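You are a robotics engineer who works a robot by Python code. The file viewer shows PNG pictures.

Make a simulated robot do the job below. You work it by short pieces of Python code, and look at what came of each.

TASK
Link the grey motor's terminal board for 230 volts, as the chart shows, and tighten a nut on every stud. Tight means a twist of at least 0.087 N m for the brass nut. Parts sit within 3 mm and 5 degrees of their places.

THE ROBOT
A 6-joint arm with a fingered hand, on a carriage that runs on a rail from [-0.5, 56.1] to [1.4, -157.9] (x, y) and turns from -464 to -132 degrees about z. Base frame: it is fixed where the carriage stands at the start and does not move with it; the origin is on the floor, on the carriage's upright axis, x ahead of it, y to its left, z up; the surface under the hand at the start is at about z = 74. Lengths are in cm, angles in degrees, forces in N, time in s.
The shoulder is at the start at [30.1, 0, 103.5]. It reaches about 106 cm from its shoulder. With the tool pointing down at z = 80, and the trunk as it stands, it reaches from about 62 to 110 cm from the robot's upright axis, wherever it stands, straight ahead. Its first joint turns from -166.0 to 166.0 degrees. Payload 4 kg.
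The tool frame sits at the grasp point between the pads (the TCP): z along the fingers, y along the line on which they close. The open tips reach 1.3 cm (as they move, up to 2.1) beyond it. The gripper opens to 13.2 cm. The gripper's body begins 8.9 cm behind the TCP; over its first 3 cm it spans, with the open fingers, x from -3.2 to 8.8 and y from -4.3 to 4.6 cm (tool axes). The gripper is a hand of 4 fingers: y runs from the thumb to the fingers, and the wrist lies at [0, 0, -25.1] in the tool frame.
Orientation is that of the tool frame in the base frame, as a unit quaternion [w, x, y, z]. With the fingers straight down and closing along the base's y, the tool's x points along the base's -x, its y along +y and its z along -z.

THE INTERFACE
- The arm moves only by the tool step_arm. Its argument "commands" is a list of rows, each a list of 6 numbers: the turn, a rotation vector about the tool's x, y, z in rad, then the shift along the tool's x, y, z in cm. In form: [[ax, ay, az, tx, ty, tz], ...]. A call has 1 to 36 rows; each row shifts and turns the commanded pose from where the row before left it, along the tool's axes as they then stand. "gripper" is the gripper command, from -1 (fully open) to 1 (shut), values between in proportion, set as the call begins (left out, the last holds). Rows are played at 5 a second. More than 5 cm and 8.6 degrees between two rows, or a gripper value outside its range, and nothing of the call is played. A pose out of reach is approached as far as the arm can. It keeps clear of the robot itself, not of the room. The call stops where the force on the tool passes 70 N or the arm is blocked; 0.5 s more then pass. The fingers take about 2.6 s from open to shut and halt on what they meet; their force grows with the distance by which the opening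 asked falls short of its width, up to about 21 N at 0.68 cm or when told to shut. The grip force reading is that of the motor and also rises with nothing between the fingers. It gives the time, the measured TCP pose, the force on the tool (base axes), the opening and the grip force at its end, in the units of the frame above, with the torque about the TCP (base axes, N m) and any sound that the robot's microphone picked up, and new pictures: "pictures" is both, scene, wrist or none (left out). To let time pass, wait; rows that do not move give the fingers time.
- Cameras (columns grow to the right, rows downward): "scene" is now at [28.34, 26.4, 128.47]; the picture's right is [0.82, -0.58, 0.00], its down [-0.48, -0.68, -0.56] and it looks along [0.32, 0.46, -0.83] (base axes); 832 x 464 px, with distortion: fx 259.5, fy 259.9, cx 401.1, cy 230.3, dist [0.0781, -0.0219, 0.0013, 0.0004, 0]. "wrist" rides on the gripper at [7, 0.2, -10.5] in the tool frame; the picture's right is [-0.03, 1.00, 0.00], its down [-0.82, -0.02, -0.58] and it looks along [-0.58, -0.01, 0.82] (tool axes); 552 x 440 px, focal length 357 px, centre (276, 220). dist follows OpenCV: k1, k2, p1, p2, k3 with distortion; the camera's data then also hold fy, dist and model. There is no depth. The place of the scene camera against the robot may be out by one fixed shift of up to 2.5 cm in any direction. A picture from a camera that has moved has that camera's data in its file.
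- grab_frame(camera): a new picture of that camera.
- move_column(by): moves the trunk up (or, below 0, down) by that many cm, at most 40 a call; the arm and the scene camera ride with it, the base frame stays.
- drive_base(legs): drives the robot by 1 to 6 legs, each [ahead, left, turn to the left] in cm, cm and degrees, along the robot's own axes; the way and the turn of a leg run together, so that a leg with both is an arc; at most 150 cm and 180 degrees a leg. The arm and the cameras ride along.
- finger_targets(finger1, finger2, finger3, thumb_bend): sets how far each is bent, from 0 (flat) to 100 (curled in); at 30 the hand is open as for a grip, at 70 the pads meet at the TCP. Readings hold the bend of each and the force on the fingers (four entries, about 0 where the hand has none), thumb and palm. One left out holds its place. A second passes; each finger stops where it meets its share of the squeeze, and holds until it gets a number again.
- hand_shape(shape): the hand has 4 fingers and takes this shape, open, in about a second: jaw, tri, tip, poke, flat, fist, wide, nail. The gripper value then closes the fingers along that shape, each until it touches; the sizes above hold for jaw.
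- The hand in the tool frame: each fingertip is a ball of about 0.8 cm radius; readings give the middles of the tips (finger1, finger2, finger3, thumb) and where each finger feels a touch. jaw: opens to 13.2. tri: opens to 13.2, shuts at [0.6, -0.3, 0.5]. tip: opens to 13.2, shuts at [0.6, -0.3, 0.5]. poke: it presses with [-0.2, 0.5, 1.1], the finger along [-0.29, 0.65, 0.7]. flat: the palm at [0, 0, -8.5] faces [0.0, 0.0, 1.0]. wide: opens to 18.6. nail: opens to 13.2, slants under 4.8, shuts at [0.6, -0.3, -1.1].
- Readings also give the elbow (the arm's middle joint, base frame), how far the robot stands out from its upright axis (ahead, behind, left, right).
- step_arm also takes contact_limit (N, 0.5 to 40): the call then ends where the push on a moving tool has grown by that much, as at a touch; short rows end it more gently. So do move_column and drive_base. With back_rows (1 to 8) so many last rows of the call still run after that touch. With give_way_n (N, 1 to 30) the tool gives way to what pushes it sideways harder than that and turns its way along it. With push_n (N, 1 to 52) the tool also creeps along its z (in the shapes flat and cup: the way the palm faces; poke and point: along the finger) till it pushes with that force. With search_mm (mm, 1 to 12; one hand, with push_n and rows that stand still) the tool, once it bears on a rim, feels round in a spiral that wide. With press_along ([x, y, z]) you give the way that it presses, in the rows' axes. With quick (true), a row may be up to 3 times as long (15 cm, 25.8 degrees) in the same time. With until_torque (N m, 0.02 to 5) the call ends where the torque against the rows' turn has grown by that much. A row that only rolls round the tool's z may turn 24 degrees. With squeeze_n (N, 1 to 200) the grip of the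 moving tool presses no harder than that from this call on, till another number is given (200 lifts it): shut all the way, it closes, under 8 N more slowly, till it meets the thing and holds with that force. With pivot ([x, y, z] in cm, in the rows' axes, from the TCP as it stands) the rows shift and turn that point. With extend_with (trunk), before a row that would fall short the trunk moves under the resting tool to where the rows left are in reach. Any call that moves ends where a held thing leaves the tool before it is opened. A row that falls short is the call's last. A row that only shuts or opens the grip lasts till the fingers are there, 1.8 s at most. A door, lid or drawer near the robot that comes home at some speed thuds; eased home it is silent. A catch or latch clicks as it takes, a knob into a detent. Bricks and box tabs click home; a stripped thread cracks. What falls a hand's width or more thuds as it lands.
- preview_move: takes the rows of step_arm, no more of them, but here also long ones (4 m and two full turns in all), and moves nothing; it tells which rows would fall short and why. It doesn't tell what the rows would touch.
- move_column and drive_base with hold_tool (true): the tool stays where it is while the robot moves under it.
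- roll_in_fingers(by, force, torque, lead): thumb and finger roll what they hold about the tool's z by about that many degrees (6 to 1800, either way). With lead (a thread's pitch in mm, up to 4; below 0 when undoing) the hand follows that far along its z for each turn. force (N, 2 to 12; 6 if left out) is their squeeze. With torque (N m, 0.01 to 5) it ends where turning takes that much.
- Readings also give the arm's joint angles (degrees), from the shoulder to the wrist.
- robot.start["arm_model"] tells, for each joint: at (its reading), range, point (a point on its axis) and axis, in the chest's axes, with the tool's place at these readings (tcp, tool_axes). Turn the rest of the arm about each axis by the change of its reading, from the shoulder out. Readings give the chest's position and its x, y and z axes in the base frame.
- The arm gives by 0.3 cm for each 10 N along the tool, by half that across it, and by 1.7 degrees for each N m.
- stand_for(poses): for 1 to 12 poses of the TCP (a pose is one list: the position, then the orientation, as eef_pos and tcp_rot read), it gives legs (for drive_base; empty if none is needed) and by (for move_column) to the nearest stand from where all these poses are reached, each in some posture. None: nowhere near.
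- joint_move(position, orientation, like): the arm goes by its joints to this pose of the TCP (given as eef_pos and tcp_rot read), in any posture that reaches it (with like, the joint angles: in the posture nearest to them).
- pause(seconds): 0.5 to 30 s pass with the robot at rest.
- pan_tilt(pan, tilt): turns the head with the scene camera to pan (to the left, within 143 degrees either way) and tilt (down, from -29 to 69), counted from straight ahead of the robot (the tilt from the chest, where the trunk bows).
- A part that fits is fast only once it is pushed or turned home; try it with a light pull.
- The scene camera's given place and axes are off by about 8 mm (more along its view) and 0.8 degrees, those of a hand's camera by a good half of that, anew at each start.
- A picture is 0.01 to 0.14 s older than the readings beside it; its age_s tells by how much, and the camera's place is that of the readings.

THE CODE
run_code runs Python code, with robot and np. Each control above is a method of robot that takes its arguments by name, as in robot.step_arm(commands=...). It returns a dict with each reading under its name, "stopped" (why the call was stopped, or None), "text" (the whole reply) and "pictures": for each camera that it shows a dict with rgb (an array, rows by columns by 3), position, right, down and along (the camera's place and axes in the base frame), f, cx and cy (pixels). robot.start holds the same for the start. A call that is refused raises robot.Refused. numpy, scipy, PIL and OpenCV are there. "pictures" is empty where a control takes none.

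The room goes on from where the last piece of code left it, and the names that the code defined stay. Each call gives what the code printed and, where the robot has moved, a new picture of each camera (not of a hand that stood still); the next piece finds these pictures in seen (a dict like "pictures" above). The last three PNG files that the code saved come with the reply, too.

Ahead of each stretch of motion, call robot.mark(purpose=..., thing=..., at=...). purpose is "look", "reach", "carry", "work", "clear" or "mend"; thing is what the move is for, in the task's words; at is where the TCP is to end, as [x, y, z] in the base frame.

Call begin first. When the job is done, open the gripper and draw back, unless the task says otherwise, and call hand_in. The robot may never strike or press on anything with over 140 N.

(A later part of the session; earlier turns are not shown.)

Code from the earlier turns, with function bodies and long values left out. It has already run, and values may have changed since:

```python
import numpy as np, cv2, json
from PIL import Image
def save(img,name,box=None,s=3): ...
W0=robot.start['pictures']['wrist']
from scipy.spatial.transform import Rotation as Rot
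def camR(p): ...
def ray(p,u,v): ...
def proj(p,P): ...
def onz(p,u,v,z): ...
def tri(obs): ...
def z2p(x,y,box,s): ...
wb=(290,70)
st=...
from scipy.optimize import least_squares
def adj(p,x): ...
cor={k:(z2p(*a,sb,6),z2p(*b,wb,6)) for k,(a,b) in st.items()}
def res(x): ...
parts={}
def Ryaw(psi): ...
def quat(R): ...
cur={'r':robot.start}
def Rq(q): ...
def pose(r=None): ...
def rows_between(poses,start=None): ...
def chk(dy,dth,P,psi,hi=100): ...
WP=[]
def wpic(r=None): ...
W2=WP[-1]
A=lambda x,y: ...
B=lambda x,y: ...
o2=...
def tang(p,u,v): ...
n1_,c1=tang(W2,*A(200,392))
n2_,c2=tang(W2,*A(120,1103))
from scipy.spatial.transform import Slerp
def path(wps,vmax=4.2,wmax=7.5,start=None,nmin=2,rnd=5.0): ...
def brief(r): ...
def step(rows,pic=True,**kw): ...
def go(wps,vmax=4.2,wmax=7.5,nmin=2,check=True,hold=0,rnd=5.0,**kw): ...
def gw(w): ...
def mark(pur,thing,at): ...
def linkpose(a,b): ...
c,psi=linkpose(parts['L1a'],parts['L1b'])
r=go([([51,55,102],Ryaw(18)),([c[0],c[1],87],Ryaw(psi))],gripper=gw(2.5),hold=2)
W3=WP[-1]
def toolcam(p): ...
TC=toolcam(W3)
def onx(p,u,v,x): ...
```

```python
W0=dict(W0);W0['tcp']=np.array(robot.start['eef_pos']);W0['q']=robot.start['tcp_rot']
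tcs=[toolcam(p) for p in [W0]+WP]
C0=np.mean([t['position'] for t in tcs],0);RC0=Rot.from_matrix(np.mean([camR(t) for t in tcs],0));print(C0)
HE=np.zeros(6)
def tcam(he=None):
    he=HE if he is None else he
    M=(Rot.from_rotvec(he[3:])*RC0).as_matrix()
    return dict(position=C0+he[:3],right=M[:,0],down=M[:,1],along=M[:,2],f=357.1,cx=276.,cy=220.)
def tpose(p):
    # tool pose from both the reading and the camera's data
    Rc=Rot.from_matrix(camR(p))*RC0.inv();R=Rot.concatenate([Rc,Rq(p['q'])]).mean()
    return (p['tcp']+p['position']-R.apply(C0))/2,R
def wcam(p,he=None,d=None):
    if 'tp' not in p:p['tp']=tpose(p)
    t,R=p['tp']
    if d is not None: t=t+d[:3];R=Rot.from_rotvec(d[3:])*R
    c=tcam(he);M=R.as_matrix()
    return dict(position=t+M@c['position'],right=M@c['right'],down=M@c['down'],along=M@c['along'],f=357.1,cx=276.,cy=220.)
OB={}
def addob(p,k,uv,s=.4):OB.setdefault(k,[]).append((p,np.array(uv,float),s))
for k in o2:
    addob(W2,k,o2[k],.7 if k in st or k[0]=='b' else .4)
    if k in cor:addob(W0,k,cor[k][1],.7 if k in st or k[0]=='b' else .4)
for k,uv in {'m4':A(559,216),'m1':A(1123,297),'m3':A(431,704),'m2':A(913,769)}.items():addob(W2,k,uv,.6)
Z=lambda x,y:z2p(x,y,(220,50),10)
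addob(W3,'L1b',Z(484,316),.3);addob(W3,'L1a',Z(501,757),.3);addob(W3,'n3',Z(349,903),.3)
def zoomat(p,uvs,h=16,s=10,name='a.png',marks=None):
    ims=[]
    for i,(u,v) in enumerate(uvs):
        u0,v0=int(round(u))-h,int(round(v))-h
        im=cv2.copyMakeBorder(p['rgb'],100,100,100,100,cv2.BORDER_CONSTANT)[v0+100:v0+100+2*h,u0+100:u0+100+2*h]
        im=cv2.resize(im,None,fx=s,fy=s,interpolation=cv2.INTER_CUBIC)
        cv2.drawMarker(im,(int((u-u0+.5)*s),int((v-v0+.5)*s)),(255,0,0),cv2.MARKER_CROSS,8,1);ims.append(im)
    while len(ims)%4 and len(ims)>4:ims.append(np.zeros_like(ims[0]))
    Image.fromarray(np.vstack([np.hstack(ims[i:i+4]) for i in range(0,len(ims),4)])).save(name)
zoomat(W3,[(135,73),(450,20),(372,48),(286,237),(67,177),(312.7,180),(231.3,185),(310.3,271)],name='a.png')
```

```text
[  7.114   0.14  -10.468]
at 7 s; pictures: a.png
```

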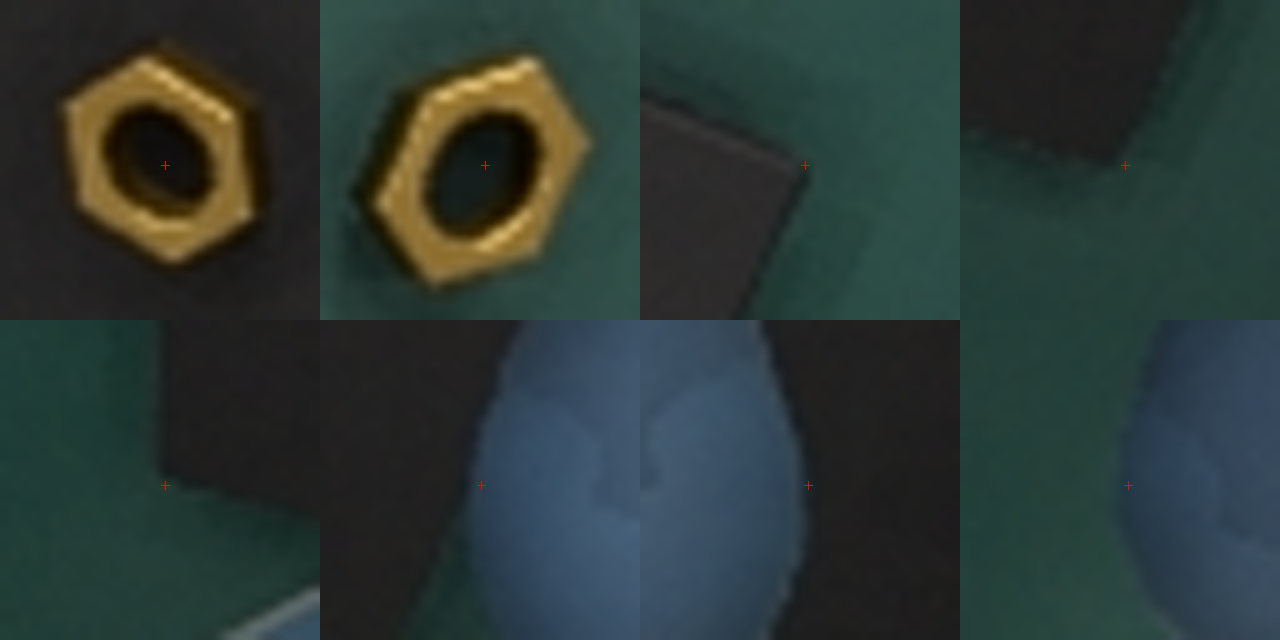

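```python
addob(W3,'n4',(134.4,72.4),.3);addob(W3,'n2',(449.7,20.9),.3);addob(W3,'m1',(372.2,48.6),.6);addob(W3,'m2',(284.8,237),.6);addob(W3,'m3',(66.4,176),.6)
from scipy.ndimage import map_coordinates
def tipsil(p,which=range(4),span=55):
    im=p['rgb'].astype(float);bl=im[...,2]-im[...,1];out=[]
    c=tcam()
    for i in which:
        T=np.array(p['tips'][i]);uv=proj(c,T)[0];rp=357*.8/((T-c['position'])@c['along'])
        base=np.pi if T[1]>0 else 0
        for a in np.radians(np.linspace(-span,span,12))+base:
            rr=np.arange(rp-14,rp+14,.25);u=uv[0]+rr*np.cos(a);v=uv[1]+rr*np.sin(a)
            s=map_coordinates(bl,[v,u],order=1);th=(s[:8].mean()+s[-8:].mean())/2
            if s[:8].mean()-s[-8:].mean()<10:continue
            j=np.where(s>th)[0].max();out.append((i,T,u[j],v[j]))
    return out
SIL=tipsil(W3)
def BA(cons=None,verbose=True):
    global HE,PT,RT
    pics=[];ks=[k for k in OB if len(OB[k])>=2]
    for k in ks:
        for p,_,_ in OB[k]:
            if not any(p is q for q in pics):pics.append(p)
    idx=lambda p:[i for i,q in enumerate(pics) if q is p][0]
    X0=np.array([tri([(wcam(p),*uv) for p,uv,s in OB[k]])[0] for k in ks]);n=len(pics)
    L=[(j,idx(p),uv,s) for j,k in enumerate(ks) for p,uv,s in OB[k]]
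    def res(x):
        he=x[:6];rt=x[6];D=x[7:7+6*n].reshape(n,6);X=x[7+6*n:].reshape(-1,3)
        cs=[wcam(p,he,d) for p,d in zip(pics,D)];r=[he[:3]/.4,he[3:]/.008,[(rt-.8)/.05],(D[:,:3]/.04).ravel(),(D[:,3:]/.001).ravel()]
        for j,i,uv,s in L:r.append((proj(cs[i],X[j])[0]-uv)/s)
        c=tcam(he)
        for i,T,u,v in SIL:
            o,d=ray(c,u,v);r.append([(np.linalg.norm(np.cross(T-o,d))-rt)/.15])
        if cons:r.append(cons(dict(zip(ks,X))))
        return np.concatenate(r)
    o=least_squares(res,np.r_[HE,.8,np.zeros(6*n),X0.ravel()]);HE=o.x[:6];RT=o.x[6];PT=dict(zip(ks,o.x[7+6*n:].reshape(-1,3)))
    cov=np.linalg.inv(o.jac.T@o.jac);sd=np.sqrt(np.diag(cov))
    print('cost',round(o.cost,1),'he',HE[:3],np.degrees(HE[3:]),'sd',sd[:3],np.degrees(sd[3:6]),'r',round(RT,3))
    if verbose:
        for j,k in enumerate(ks):print(k,PT[k],sd[7+6*n+3*j:][:3])
def cons(d):
    zs=np.array([d[k][2] for k in st])
    return np.r_[(zs-zs.mean())/.03,(d['L1a'][2]-d['L1b'][2])/.03,(d['m1'][2]-d['m2'][2])/.05,(d['m3'][2]-d['m2'][2])/.05,(d['n3'][2]-d['n4'][2])/.03]
BA(cons)
```

```text
cost 7.7 he [-0.063  0.235 -0.134] [0.192 0.19  0.457] sd [0.139 0.042 0.184] [0.104 0.197 0.182] r 0.791
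L3b [50.019 40.634 74.028] [0.196 0.121 0.407]
n2 [44.475 69.528 74.429] [0.142 0.182 0.42 ]
n4 [53.221 53.193 75.016] [0.166 0.085 0.228]
L1b [51.025 60.882 74.749] [0.156 0.08  0.255]
L1a [53.616 61.901 74.749] [0.163 0.084 0.255]
n3 [54.822 61.256 75.016] [0.164 0.084 0.229]
W1 [59.803 23.904 97.178] [0.2   0.084 0.257]
V1 [59.788 26.711 97.178] [0.197 0.084 0.257]
U1 [59.721 29.548 97.181] [0.193 0.086 0.257]
V2 [62.557 23.918 97.178] [0.21  0.089 0.257]
U2 [62.527 26.743 97.18 ] [0.207 0.09  0.257]
W2 [62.511 29.536 97.18 ] [0.203 0.092 0.257]
bU1 [57.143 31.168 95.341] [0.199 0.092 0.32 ]
bW2 [64.961 31.258 95.531] [0.245 0.109 0.34 ]
b1 [51.87  33.232 75.258] [0.224 0.129 0.542]
b2 [52.059 20.144 74.733] [0.253 0.117 0.562]
m1 [47.231 66.037 74.6  ] [0.148 0.099 0.249]
m3 [62.247 49.358 74.611] [0.196 0.113 0.242]
m2 [62.098 66.178 74.603] [0.189 0.12  0.244]
at 7 s; pictures: none, as the robot has not moved
```

```python
def tcp_for(P,R,t=(1.8,0,-.3)): return np.array(P,float)-R.apply(t)
c,psi=linkpose(PT['L1a'],PT['L1b']);R=Ryaw(psi)
G=np.r_[c[:2],74.6]+R.apply([-.1,0,0])
mark('reach','link',tcp_for(G,R))
r=go([(tcp_for(G+[0,0,1.1],R),R)],vmax=3.5,hold=2)
W4=WP[-1];save(W4['rgb'],'a.png',(180,80,380,320),5)
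print(r['fingertips'],proj(wcam(W4),[PT['L1a'],PT['L1b'],PT['n3']]))
```

```text
t=9.1 stop=None pos=[54.06 61.88 75.49] rpy=[ 0.113 -0.022 21.788] F=[0.6, -0.8, 0.4] T=[-0.02, -0.01, -0.02] w=2.41 ff=0.0 fs=[0.1, 0.0, 0.0, 0.0, 0.0, 0.0]
[[1.78, 2.05, -1.12], [-1.93, 2.0, -1.1], [-1.91, -1.99, -1.11], [1.81, -2.04, -1.11]] [[277.697 189.869]
 [275.593 114.58 ]
 [250.415 214.628]]
at 9 s; pictures: scene, wrist, a.png
```

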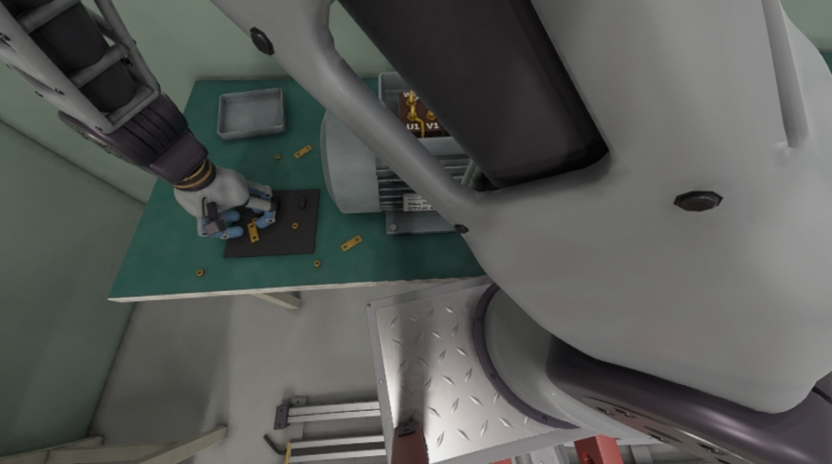

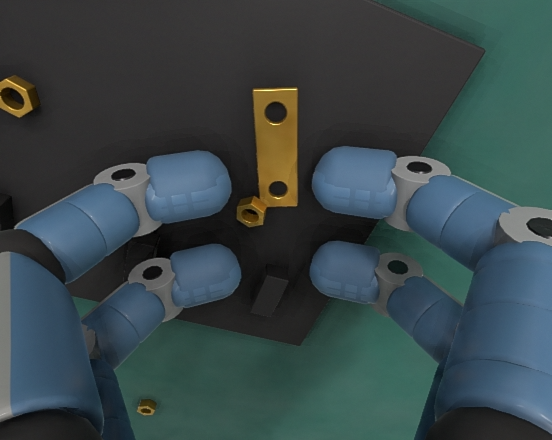

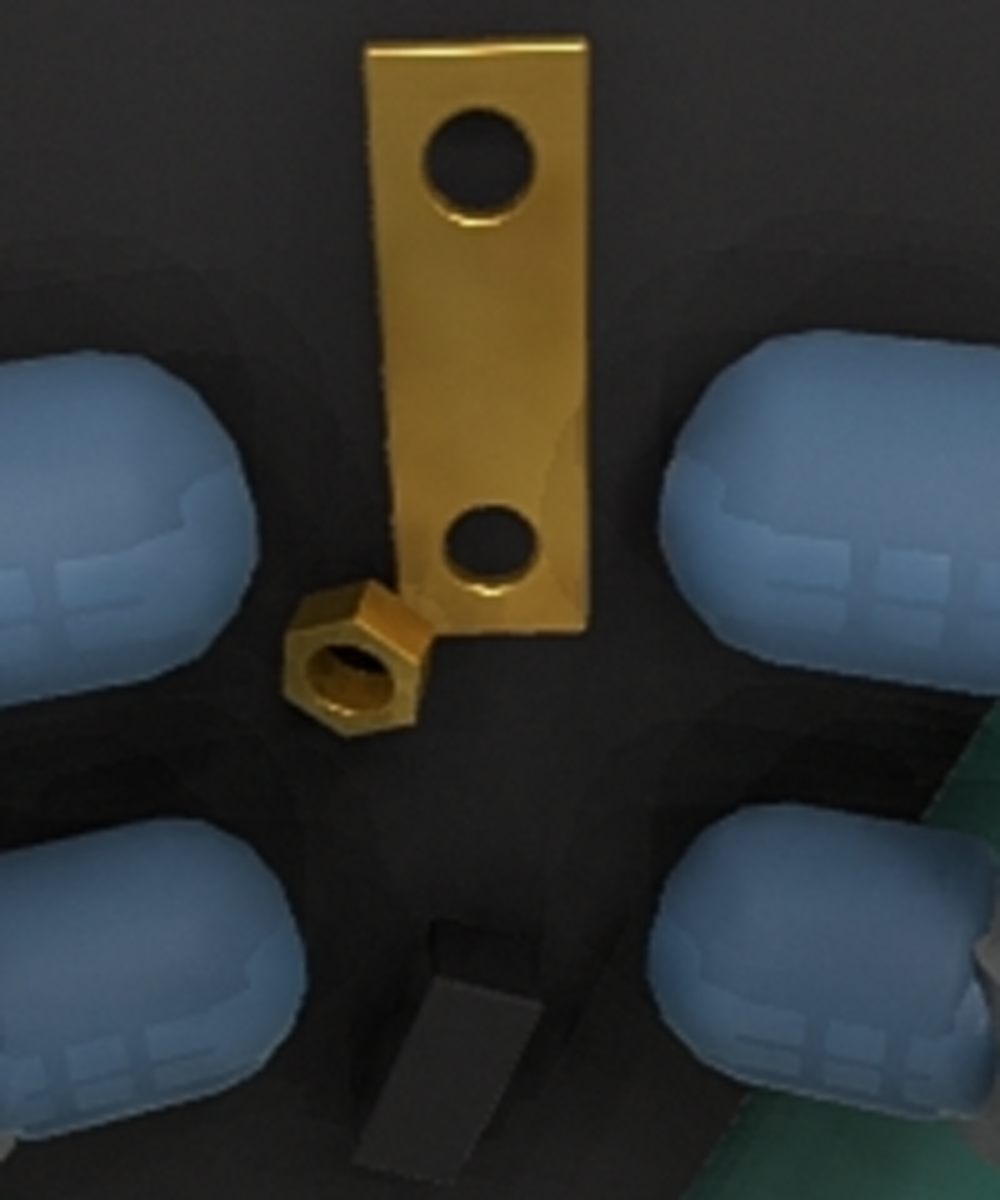

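```python
Z=lambda x,y:z2p(x,y,(180,80),5)
addob(W4,'L1b',Z(479,166),.3);addob(W4,'L1a',Z(491,550),.3);addob(W4,'n3',Z(351,677),.3);addob(W4,'m1',(485,49.5),.7)
BA(cons,False);print(PT['L1a'],PT['L1b'],PT['n3'],PT['m1'])
print(toolcam(W4)['position'])
c,psi=linkpose(PT['L1a'],PT['L1b']);R=Ryaw(psi)
G=np.r_[c[:2],PT['L1a'][2]-.15]+R.apply([-.1,0,0]);print(G,psi)
r=go([(tcp_for(G+[0,0,.45],R),R)],pic=False)
r=step([[0]*6]*4,push_n=3);print(r['text'])
```

```text
cost 9.9 he [-0.057  0.235 -0.179] [0.143 0.304 0.507] sd [0.136 0.037 0.18 ] [0.083 0.148 0.161] r 0.788
[53.523 61.877 74.877] [50.926 60.851 74.874] [54.721 61.218 75.177] [47.152 66.005 74.667]
[  7.012   0.143 -10.392]
[52.317 61.401 74.727] 21.554096369196273
t=9.9 stop=None pos=[54.06 61.94 74.81] rpy=[-0.317  0.176 21.204] F=[-0.6, -0.4, -0.8] T=[0.01, -0.03, -0.01] w=2.41 ff=0.1 fs=[0.0, 0.0, 0.0, 0.1, 0.0, 0.1]
t=11.0 stop=None pos=[53.94 62.01 74.39] rpy=[-0.317  0.176 21.204] F=[0.1, 0.2, 0.0] T=[-0.01, 0.01, -0.03] w=2.41 ff=0.1 fs=[0.0, 0.0, 0.0, 0.0, 0.1, 0.0]
clock: 11.0
eef_pos: [53.94, 62.01, 74.39]
tcp_rot: [-0.001, -0.184, 0.983, -0.003]
wrist_force: [0.1, 0.2, 0.0]
mean force: [0.05, 0.04, -0.01]
wrist_torque: [-0.01, 0.01, -0.03]
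grip_width: 2.41
finger_force: 0.1
shape: nail
bend: [68.0, 68.0, 68.0, 53.0]
finger forces: [0.0, 0.0, 0.0, 0.0, 0.1, 0.0]
fingertips: [[1.78, 2.05, -1.12], [-1.93, 2.0, -1.1], [-1.91, -1.99, -1.11], [1.81, -2.04, -1.11]]
joint angles: [-53.0, 44.7, 0.0, 107.4, -0.2, 28.3, -48.1]
elbow: [44.44, 43.47, 131.03]
joints allow a turn about the tool's z of: [220.0, -120.0]
trunk travel left (down, up): [-35.0, 27.8]
robot x, y, heading: [-0.16, 8.83, 10.2]
stands out: [68.6, 44.2, 71.3, 189.5]
chest position: [29.56, 14.3, 103.57]
chest axes: [[0.9848, 0.1736, 0.0], [-0.1736, 0.9848, 0.0], [0.0, 0.0, 1.0]]
head pan, tilt: [-12.0, 66.0]
at 11 s; pictures: scene, wrist
```

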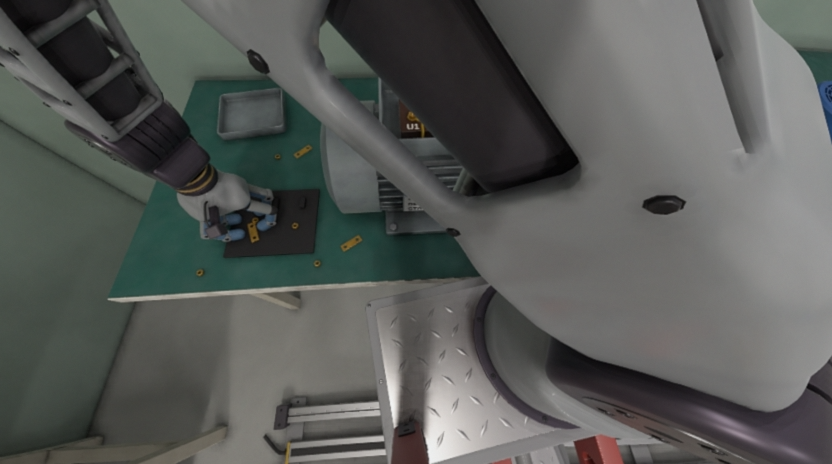

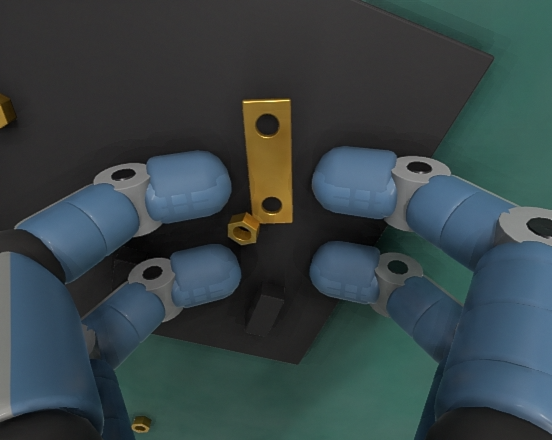

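```python
r=step([[0]*6]*6,push_n=3);print(r['mean force'],r['fingertips']);print([l for l in r['text'].split('\n') if 'touch' in l])
save(WP[-1]['rgb'],'a.png',(180,80,380,320),5)
```

```text
t=12.4 stop=None pos=[53.85 62.16 74.19] rpy=[-0.317  0.176 21.204] F=[-0.4, -0.1, 3.2] T=[0.03, -0.01, -0.02] w=2.5 ff=0.1 fs=[0.8, 1.1, 0.8, 0.0, 0.1, 0.0]
[-0.07, -0.18, 2.43] [[1.78, 2.05, -1.12], [-1.93, 2.0, -1.1], [-1.82, -2.08, -1.13], [1.77, -2.18, -0.98]]
['touch: [[1.72, 1.69, -0.26], [-1.91, 1.72, -0.34], [-2.0, -1.57, -0.38], -]']
at 12 s; pictures: scene, wrist, a.png
```

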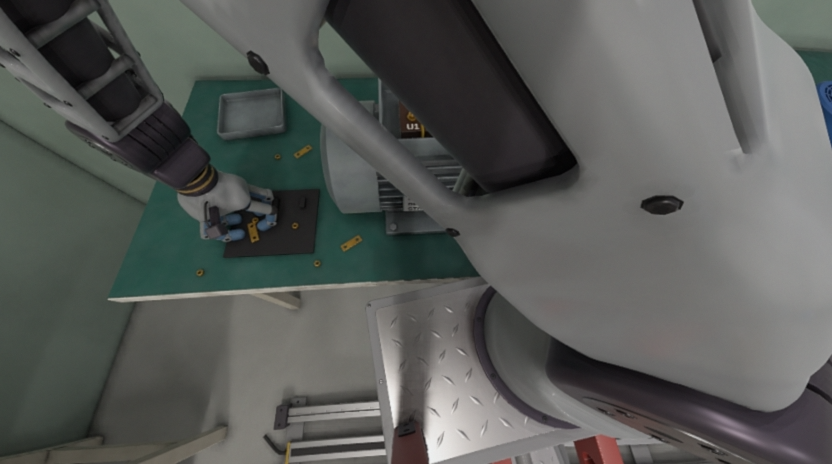

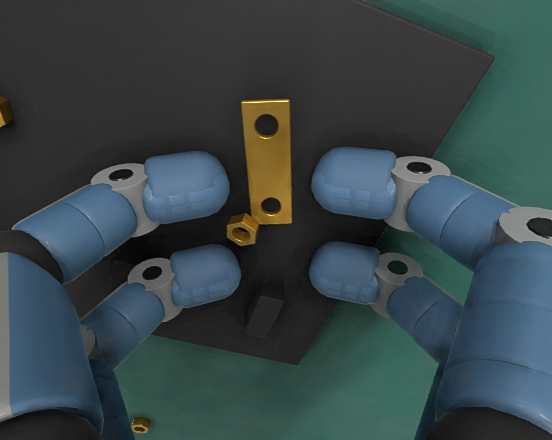

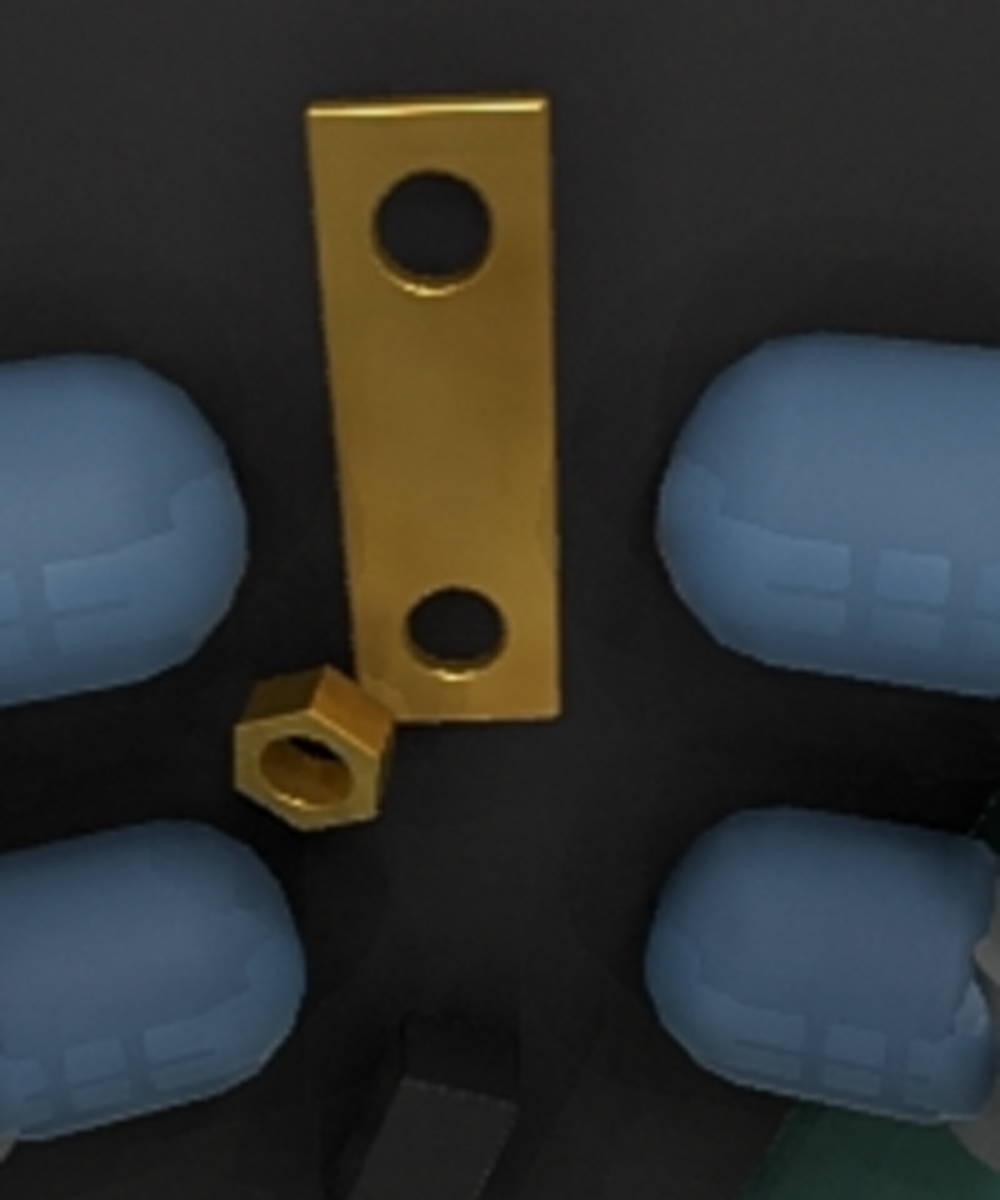

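```python
r=step([[0]*6]*5,push_n=3,gripper=1,squeeze_n=5);print(r['text'])
save(WP[-1]['rgb'],'a.png',(180,80,380,320),5)
```

```text
t=14.0 stop=None pos=[53.85 62.17 74.19] rpy=[-0.317  0.176 21.204] F=[0.2, 1.0, 3.9] T=[-0.02, 0.06, -0.01] w=0.47 ff=5.0 fs=[5.3, 0.1, 0.0, 0.0, 4.3, 0.0]
clock: 14.0
eef_pos: [53.85, 62.17, 74.19]
tcp_rot: [-0.001, -0.184, 0.983, -0.003]
wrist_force: [0.2, 1.0, 3.9]
mean force: [-0.06, 0.1, 3.09]
wrist_torque: [-0.02, 0.06, -0.01]
grip_width: 0.47
finger_force: 5.0
shape: nail
bend: [73.0, 75.0, 75.0, 57.0]
finger forces: [5.3, 0.1, 0.0, 0.0, 4.3, 0.0]
fingertips: [[1.89, 1.12, -1.1], [-1.82, 0.76, -1.14], [-1.85, -0.61, -1.04], [1.74, -1.35, -1.13]]
touch: [[1.79, 0.68, -0.32], -, -, [1.86, -0.83, -0.42]]
joint angles: [-53.1, 44.8, 0.0, 107.3, -0.1, 28.2, -48.2]
elbow: [44.33, 43.28, 130.64]
joints allow a turn about the tool's z of: [220.0, -120.0]
trunk travel left (down, up): [-35.0, 27.8]
robot x, y, heading: [-0.15, 8.83, 10.2]
stands out: [68.6, 44.2, 71.3, 189.5]
chest position: [29.55, 14.29, 103.57]
chest axes: [[0.9848, 0.1736, 0.0001], [-0.1736, 0.9848, 0.0], [-0.0001, -0.0001, 1.0]]
head pan, tilt: [-12.0, 66.0]
at 14 s; pictures: scene, wrist, a.png
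```

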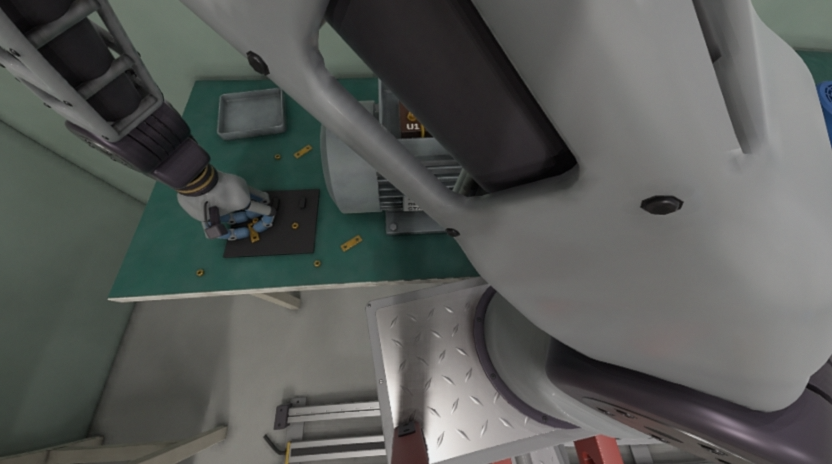

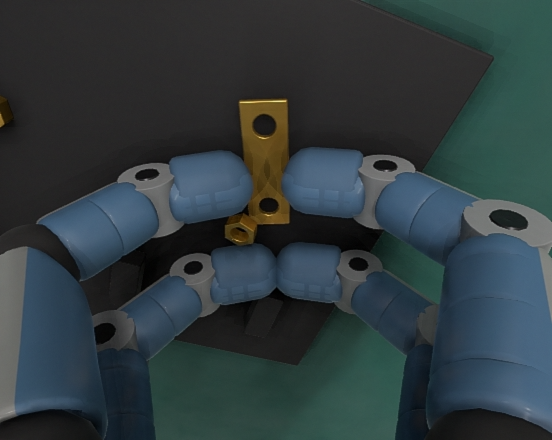

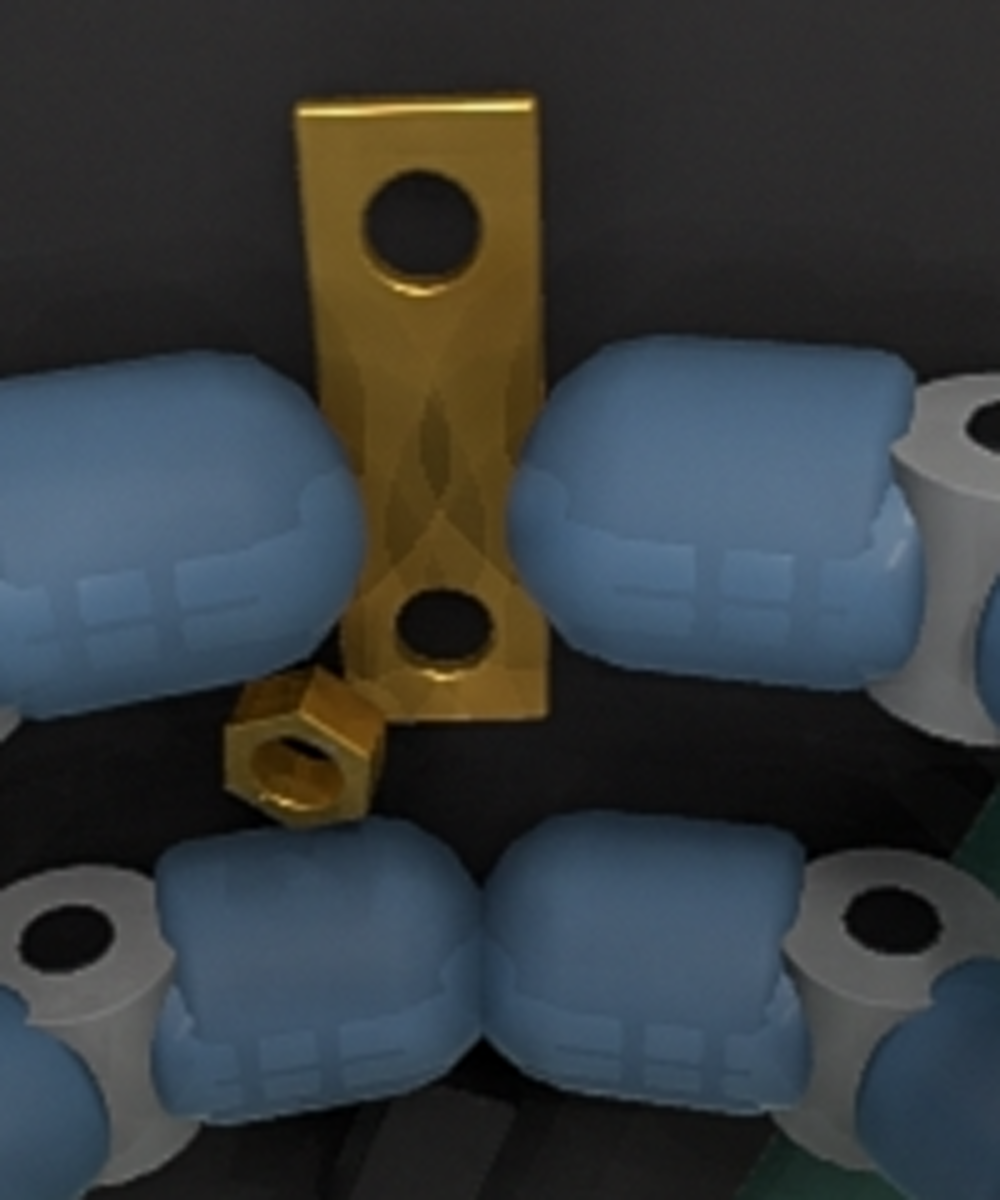

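```python
Wg=WP[-1]
mark('carry','link',[54,62,78])
r=step([[0,0,0,0,0,-.8]]*4);print(r['fingertips'])
save(WP[-1]['rgb'],'a.png',(180,80,380,320),5)
```

```text
t=15.8 stop=None pos=[53.99 62.12 77.3 ] rpy=[-0.317  0.176 21.204] F=[0.3, -0.6, 1.0] T=[0.02, 0.02, 0.0] w=0.38 ff=5.6 fs=[4.9, 0.0, 0.1, 0.0, 4.9, 0.0]
[[1.82, 1.1, -0.99], [-1.8, 0.56, -1.22], [-1.85, -0.61, -1.04], [1.74, -1.35, -1.13]]
at 16 s; pictures: scene, wrist, a.png
```

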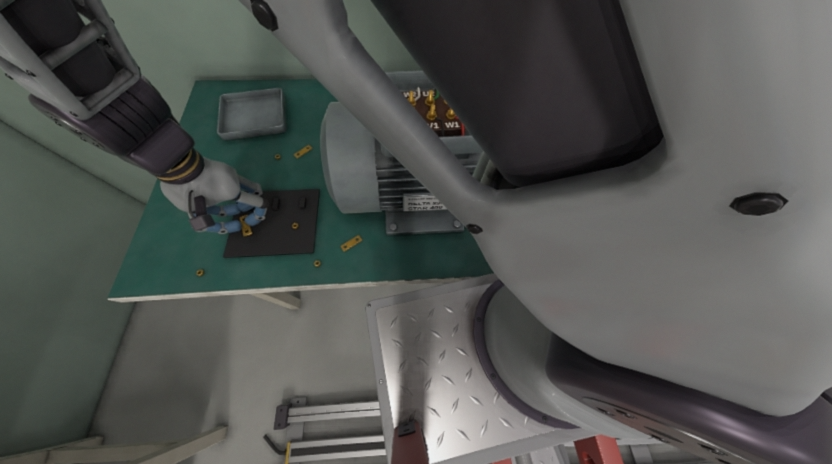

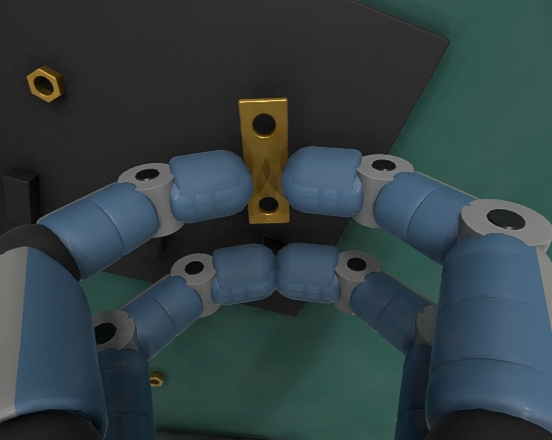

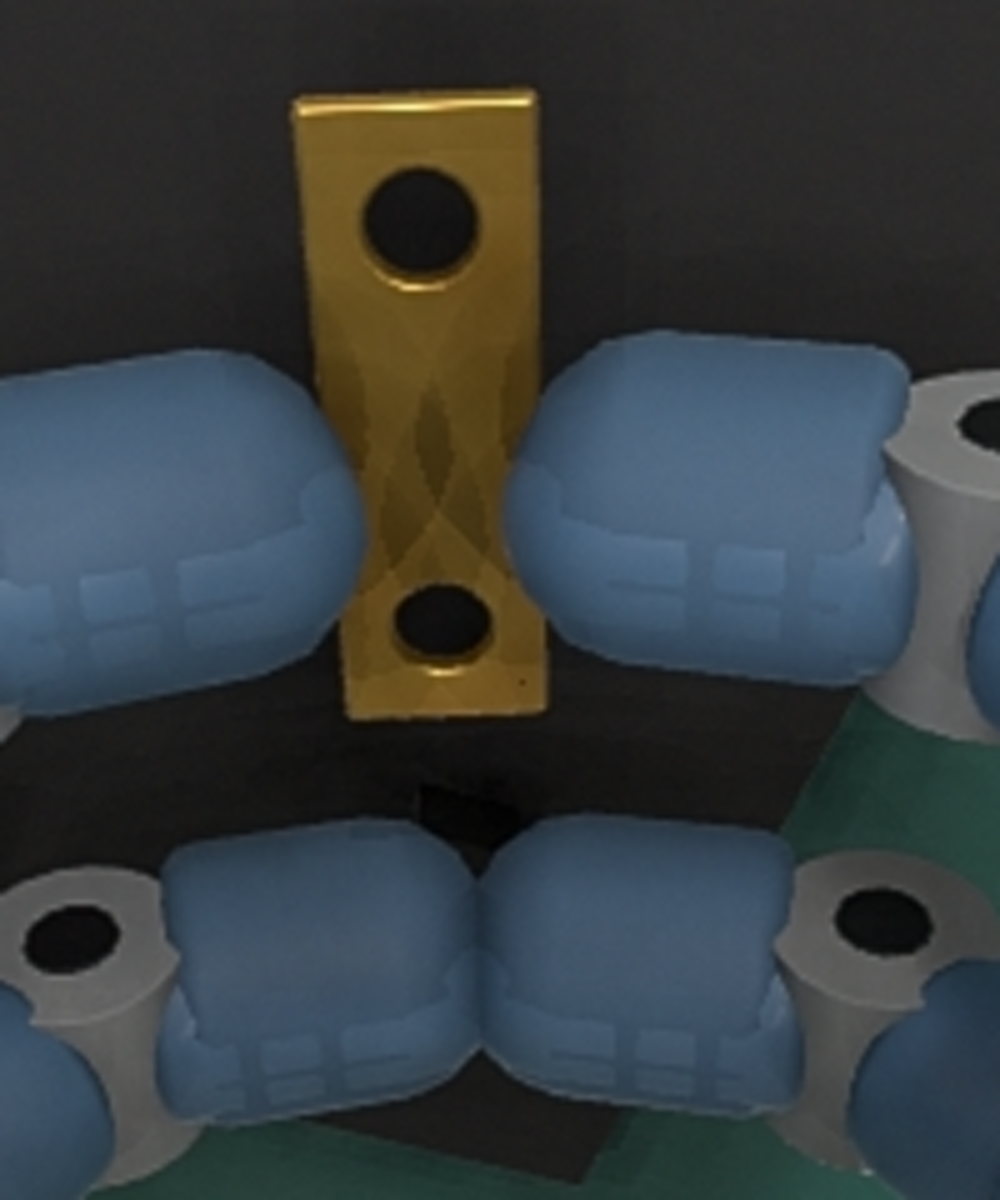

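```python
est={'p':np.array([53.93,62.1,77.35]),'R':Rot.concatenate([Rq(cur['r']['tcp_rot']),Ryaw(21.55)]).mean()}
_pose=pose
def pose(r=None):
    if r is not None: return np.array(r['eef_pos'],float),Rq(r['tcp_rot'])
    return est['p'].copy(),est['R']
def upd(r,rows=None,gp=.4):
    p,R=est['p'],est['R'];pm,Rm=pose(r)
    if rows is not None and r['stopped'] is None:
        for w in rows: p=p+R.apply(w[3:]);R=R*Rot.from_rotvec(w[:3])
    else: gp=1 if rows is not None else gp
    e=pm-p
    if np.linalg.norm(e)>.35: p=pm.copy()
    else: p=p+gp*e
    dr=(R.inv()*Rm).as_rotvec()
    R=Rm if np.linalg.norm(dr)>np.radians(1.2) else R*Rot.from_rotvec(.2*dr)
    est['p'],est['R']=p,R;cur['r']=r
def step(rows,pic=True,**kw):
    r=robot.step_arm(commands=[[float(a) for a in w] for w in rows],**({'pictures':'wrist'} if pic else {}),**kw);upd(r,rows);brief(r)
    if pic: p=wpic(r);p['tp']=(est['p'].copy(),est['R'])
    return r
def onzt(u,v,z): return onz(tcam(),u,v,z)
def link_in_hand(a,b):
    from scipy.optimize import brentq
    z=brentq(lambda z:np.linalg.norm(onzt(*a,z)-onzt(*b,z))-2.8,-3,2);return onzt(*a,z),onzt(*b,z)
ha,hb=link_in_hand(Z(421,227),Z(443,624));print(ha,hb)
for uv in[Z(294,107),Z(538,100),Z(345,719),Z(548,713)]:print(onzt(*uv,ha[2]))
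mid=(PT['V1']+PT['U2'])/2;R=Ryaw(0.5)
T=tcp_for(mid+[0,0,3.5],R,(ha+hb)/2)
mark('carry','link',T-[0,0,4.5])
r=go([([55,57,98],Ryaw(16)),([60,38,106],Ryaw(6)),(T+[0,0,2.5],R),(T,R)],hold=2,vmax=4)
W5=WP[-1];save(W5['rgb'],'a.png',(140,40,420,280),5)
print(proj(wcam(W5),[PT[k] for k in st]))
```

```text
[ 3.295 -0.142 -0.32 ] [ 0.495 -0.139 -0.32 ]
[ 4.025 -0.831 -0.32 ]
[ 4.019  0.565 -0.32 ]
[-0.282 -0.872 -0.32 ]
[-0.275  0.571 -0.32 ]
t=19.7 stop=None pos=[ 62.84  26.98 100.44] rpy=[0.001 0.229 0.573] F=[-0.4, 0.4, -0.1] T=[0.02, -0.02, 0.01] w=0.38 ff=5.4 fs=[4.8, 0.0, 0.1, 0.0, 4.9, 0.0]
[[340.827  90.757]
 [265.829  94.25 ]
 [192.305  96.33 ]
 [335.202 158.502]
 [269.131 160.173]
 [202.815 162.125]]
at 20 s; pictures: scene, wrist, a.png
```

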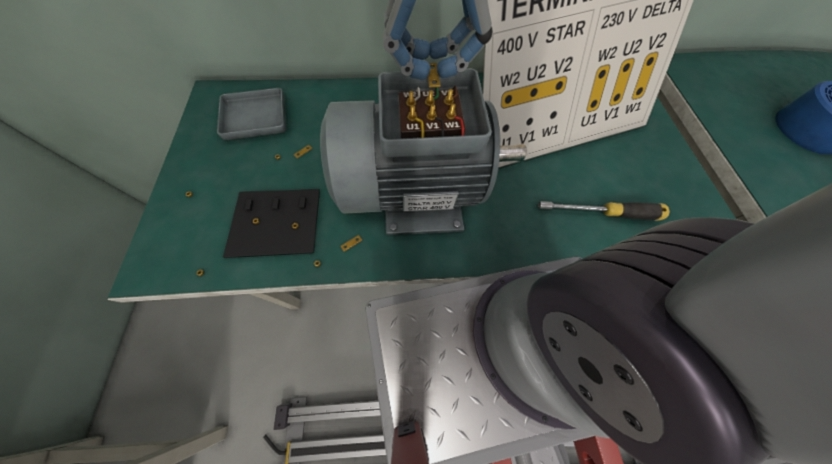

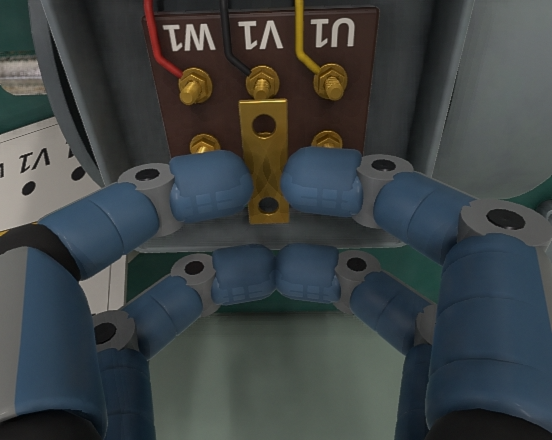

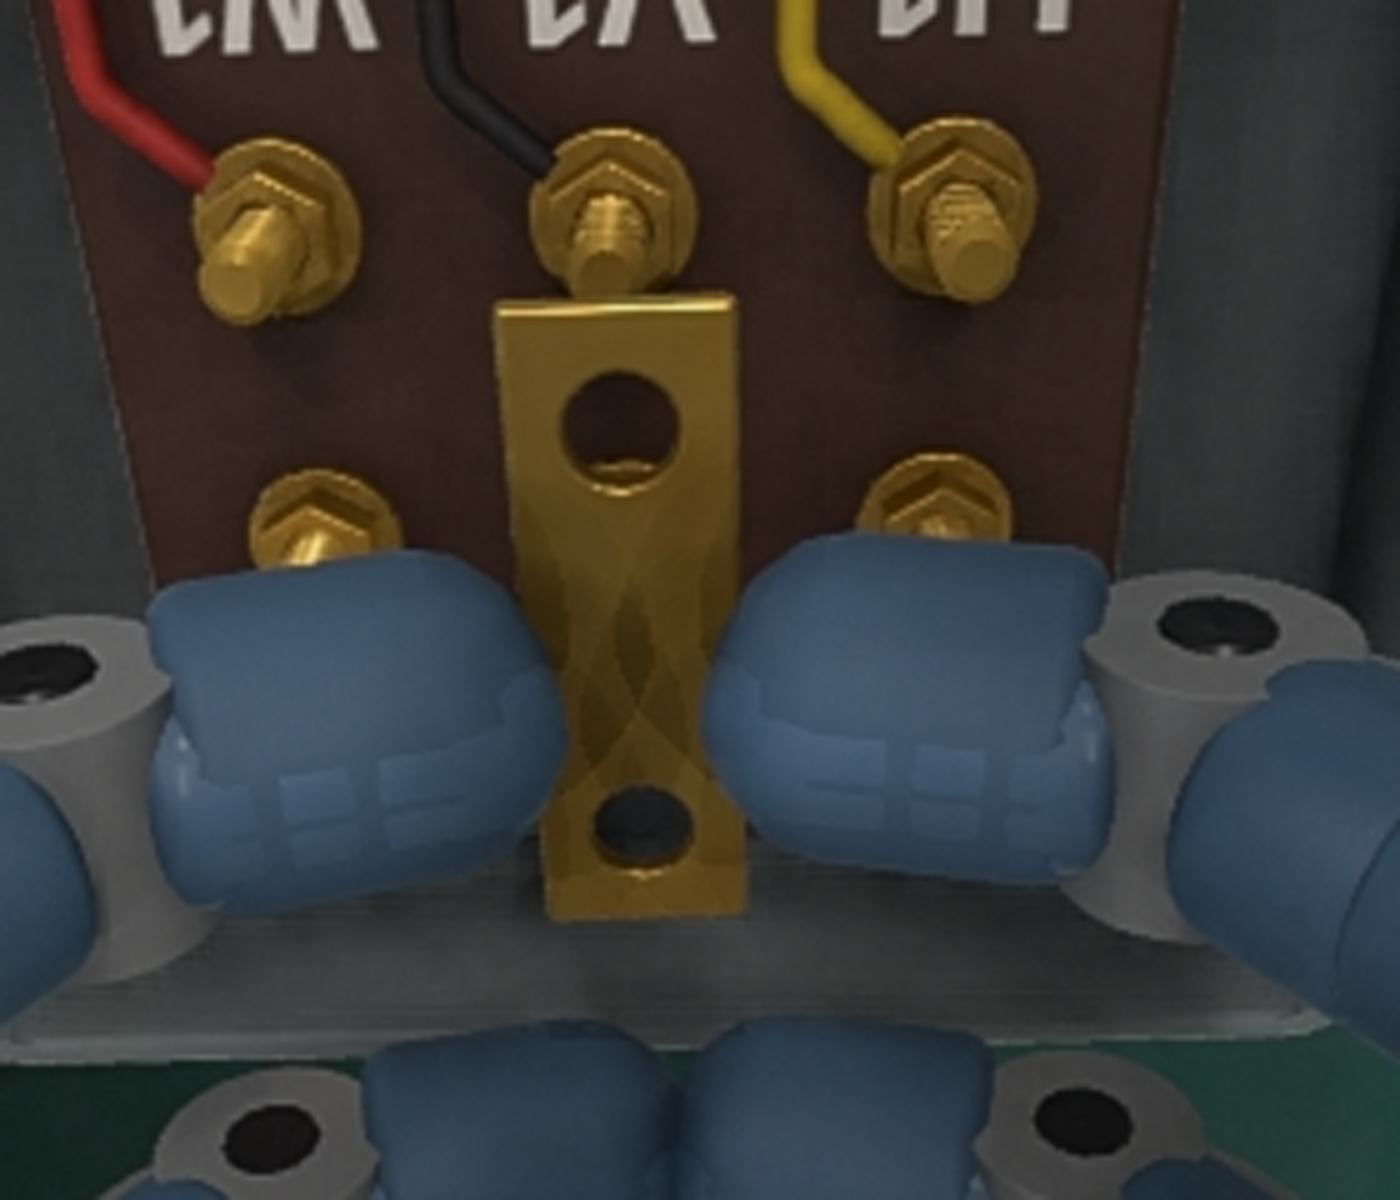

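```python
def zoomat(p,uvs,h=16,s=10,name='a.png',ncol=4,extra=None,gain=1.0):
    ims=[]
    for i,(u,v) in enumerate(uvs):
        u0,v0=int(round(u))-h,int(round(v))-h
        im=cv2.copyMakeBorder(p['rgb'],100,100,100,100,cv2.BORDER_CONSTANT)[v0+100:v0+100+2*h,u0+100:u0+100+2*h]
        im=np.clip(cv2.resize(im,None,fx=s,fy=s,interpolation=cv2.INTER_CUBIC)*gain,0,255).astype(np.uint8)
        cv2.drawMarker(im,(int((u-u0+.5)*s),int((v-v0+.5)*s)),(255,0,0),cv2.MARKER_CROSS,8,1)
        if extra is not None:
            for e in extra: cv2.circle(im,(int((e[0]-u0+.5)*s),int((e[1]-v0+.5)*s)),1,(0,255,255),-1)
        ims.append(im)
    while len(ims)%ncol and len(ims)>ncol:ims.append(np.zeros_like(ims[0]))
    Image.fromarray(np.vstack([np.hstack(ims[i:i+ncol]) for i in range(0,len(ims),ncol)])).save(name)
Y=lambda x,y:z2p(x,y,(140,40),5)
uv=[Y(235,288),Y(604,272),Y(981,265),Y(621,429),Y(644,827),Y(935,520)];print(np.array(uv))
zoomat(W5,uv,h=20,s=11,ncol=3,gain=1.3)
```

```text
[[186.6  97.2]
 [260.4  94. ]
 [335.8  92.6]
 [263.8 125.4]
 [268.4 205. ]
 [326.6 143.6]]
at 20 s; pictures: a.png
```

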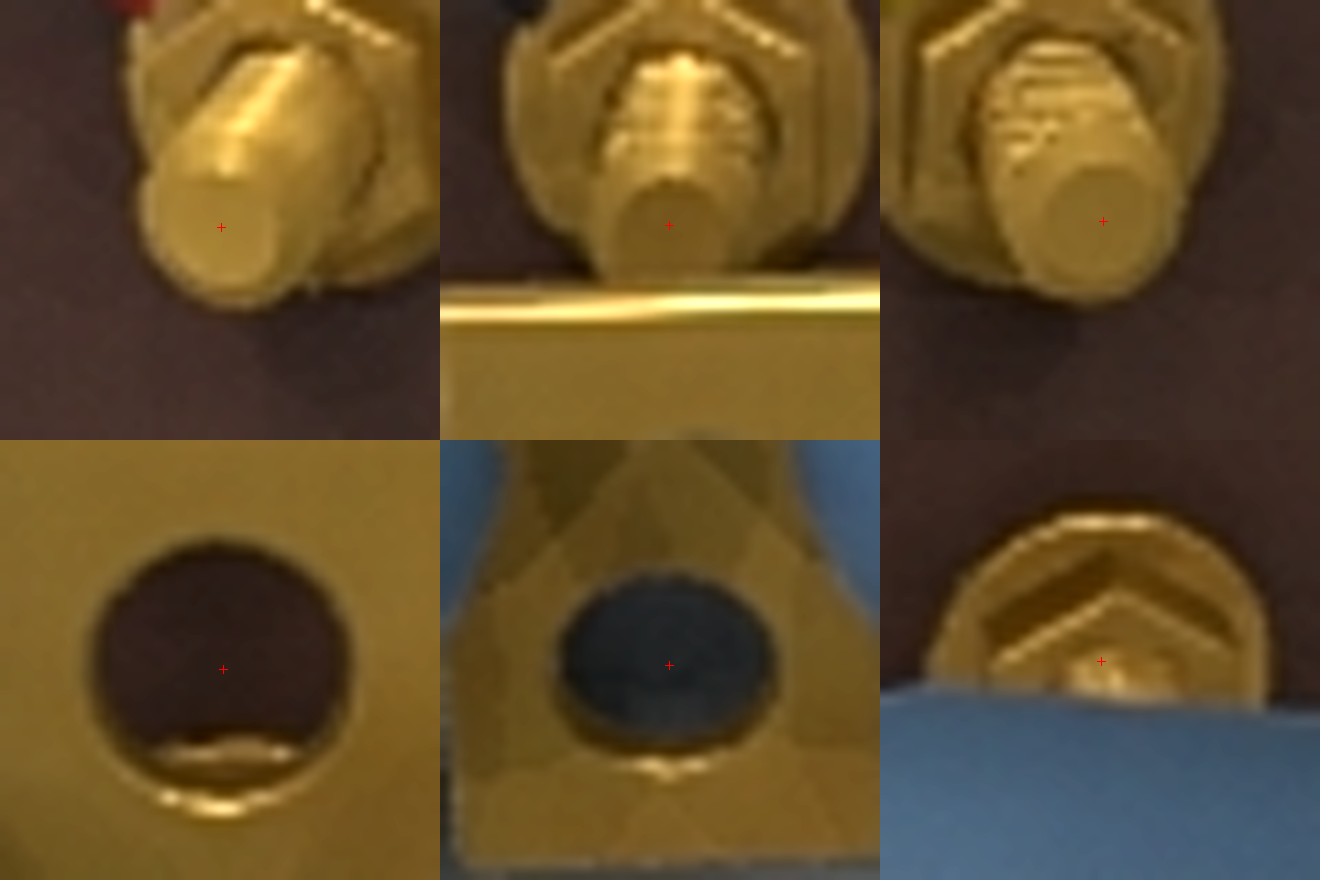

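```python
GRID={'U1':(-1.4,2.8),'V1':(-1.4,0),'W1':(-1.4,-2.8),'W2':(1.4,2.8),'U2':(1.4,0),'V2':(1.4,-2.8)}
def bpt(B,l): return B[:3]+Rot.from_euler('z',B[3],degrees=True).apply([l[0],l[1],l[2] if len(l)>2 else 0])
def fitboard(p,obs,B0=None,yaw=None):
    c=wcam(p)
    def res(x):
        r=[proj(c,bpt(x,l))[0]-uv for l,uv in obs]
        if yaw is not None:r.append([(x[3]-yaw)/1.0])
        return np.concatenate(r)
    o=least_squares(res,B0 if B0 is not None else [61.1,26.7,97.2,.5]);return o.x,o.fun
B5,f=fitboard(W5,[(GRID['W1'],(186.7,97.8)),(GRID['V1'],(260.7,94.6)),(GRID['U1'],(335.5,92.6))]);print(B5,f)
ha,hb=link_in_hand((263.6,125.8),(268.3,205.3));print(ha,hb)
p,R=pose();print(p,p+R.apply(ha),p+R.apply(hb),bpt(B5,GRID['V1']),bpt(B5,GRID['U2']))
c=wcam(W5)
# hex vertices of the base nuts and washers, to get their heights
for k,uv in{'W1':Y(272,172),'V1':Y(610,160),'U1':Y(958,150),'W2':(328.5,137.3),'V2':Y(323,504)}.items():
    P=bpt(B5,GRID[k]);print(k,onx(c,*uv,P[0]-.577)-P)
for k,uv in{'W1':Y(275,141),'V1':Y(613,130),'U1':Y(957,120),'W2':(327,130.8),'V2':Y(325,472)}.items():
    P=bpt(B5,GRID[k]);print(k,onx(c,*uv,P[0]-.68)-P)
```

```text
[61.077 26.55  97.392  0.612] [-0.018 -0.204  0.036  0.408 -0.018 -0.204]
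[ 3.288 -0.147 -0.365] [ 0.488 -0.135 -0.365]
[ 62.91   26.928 100.427] [ 59.624  26.752 100.795] [ 62.424  26.789 100.793] [59.677 26.535 97.392] [62.477 26.565 97.392]
W1 [-0.577  0.142 -1.176]
V1 [-0.577  0.018 -1.159]
U1 [-0.577 -0.065 -1.065]
W2 [-0.577 -0.024 -1.141]
V2 [-0.577  0.113 -1.247]
W1 [-0.68   0.065 -1.791]
V1 [-0.68   0.027 -1.735]
U1 [-0.68  -0.009 -1.635]
W2 [-0.68  -0.038 -1.642]
V2 [-0.68   0.063 -1.741]
at 20 s; pictures: none, as the robot has not moved
```

```python
def linkgoal(B,col,ha,hb,dz):
    a,b=bpt(B,GRID[col[0]]),bpt(B,GRID[col[1]])
    d=Ryaw(0).apply(hb-ha);R=Ryaw(B[3]-np.degrees(np.arctan2(d[1],d[0])))
    return tcp_for((a+b)/2+[0,0,dz],R,(ha+hb)/2),R
T,R=linkgoal(B5,('V1','U2'),ha,hb,.55);print(T)
r=go([(T,R)],vmax=1.5,hold=2)
W6=WP[-1];save(W6['rgb'],'a.png',(140,40,420,280),5)
pr=proj(wcam(W6),[bpt(B5,GRID[k]) for k in['W1','V1','U1','U2']]);print(pr)
zoomat(W6,pr,h=22,s=12,ncol=2,gain=1.3,name='b.png')
```

```text
[62.964 26.704 97.576]
t=21.0 stop=None pos=[62.98 26.7  97.58] rpy=[-0.001 -0.344  0.229] F=[0.2, -0.2, -0.2] T=[0.02, -0.04, -0.01] w=0.38 ff=4.9 fs=[4.9, 0.1, 0.1, 0.0, 4.8, 0.0]
[[174.246 122.529]
 [264.135 119.262]
 [355.125 115.955]
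 [268.643 196.744]]
at 21 s; pictures: scene, wrist, a.png, b.png
```

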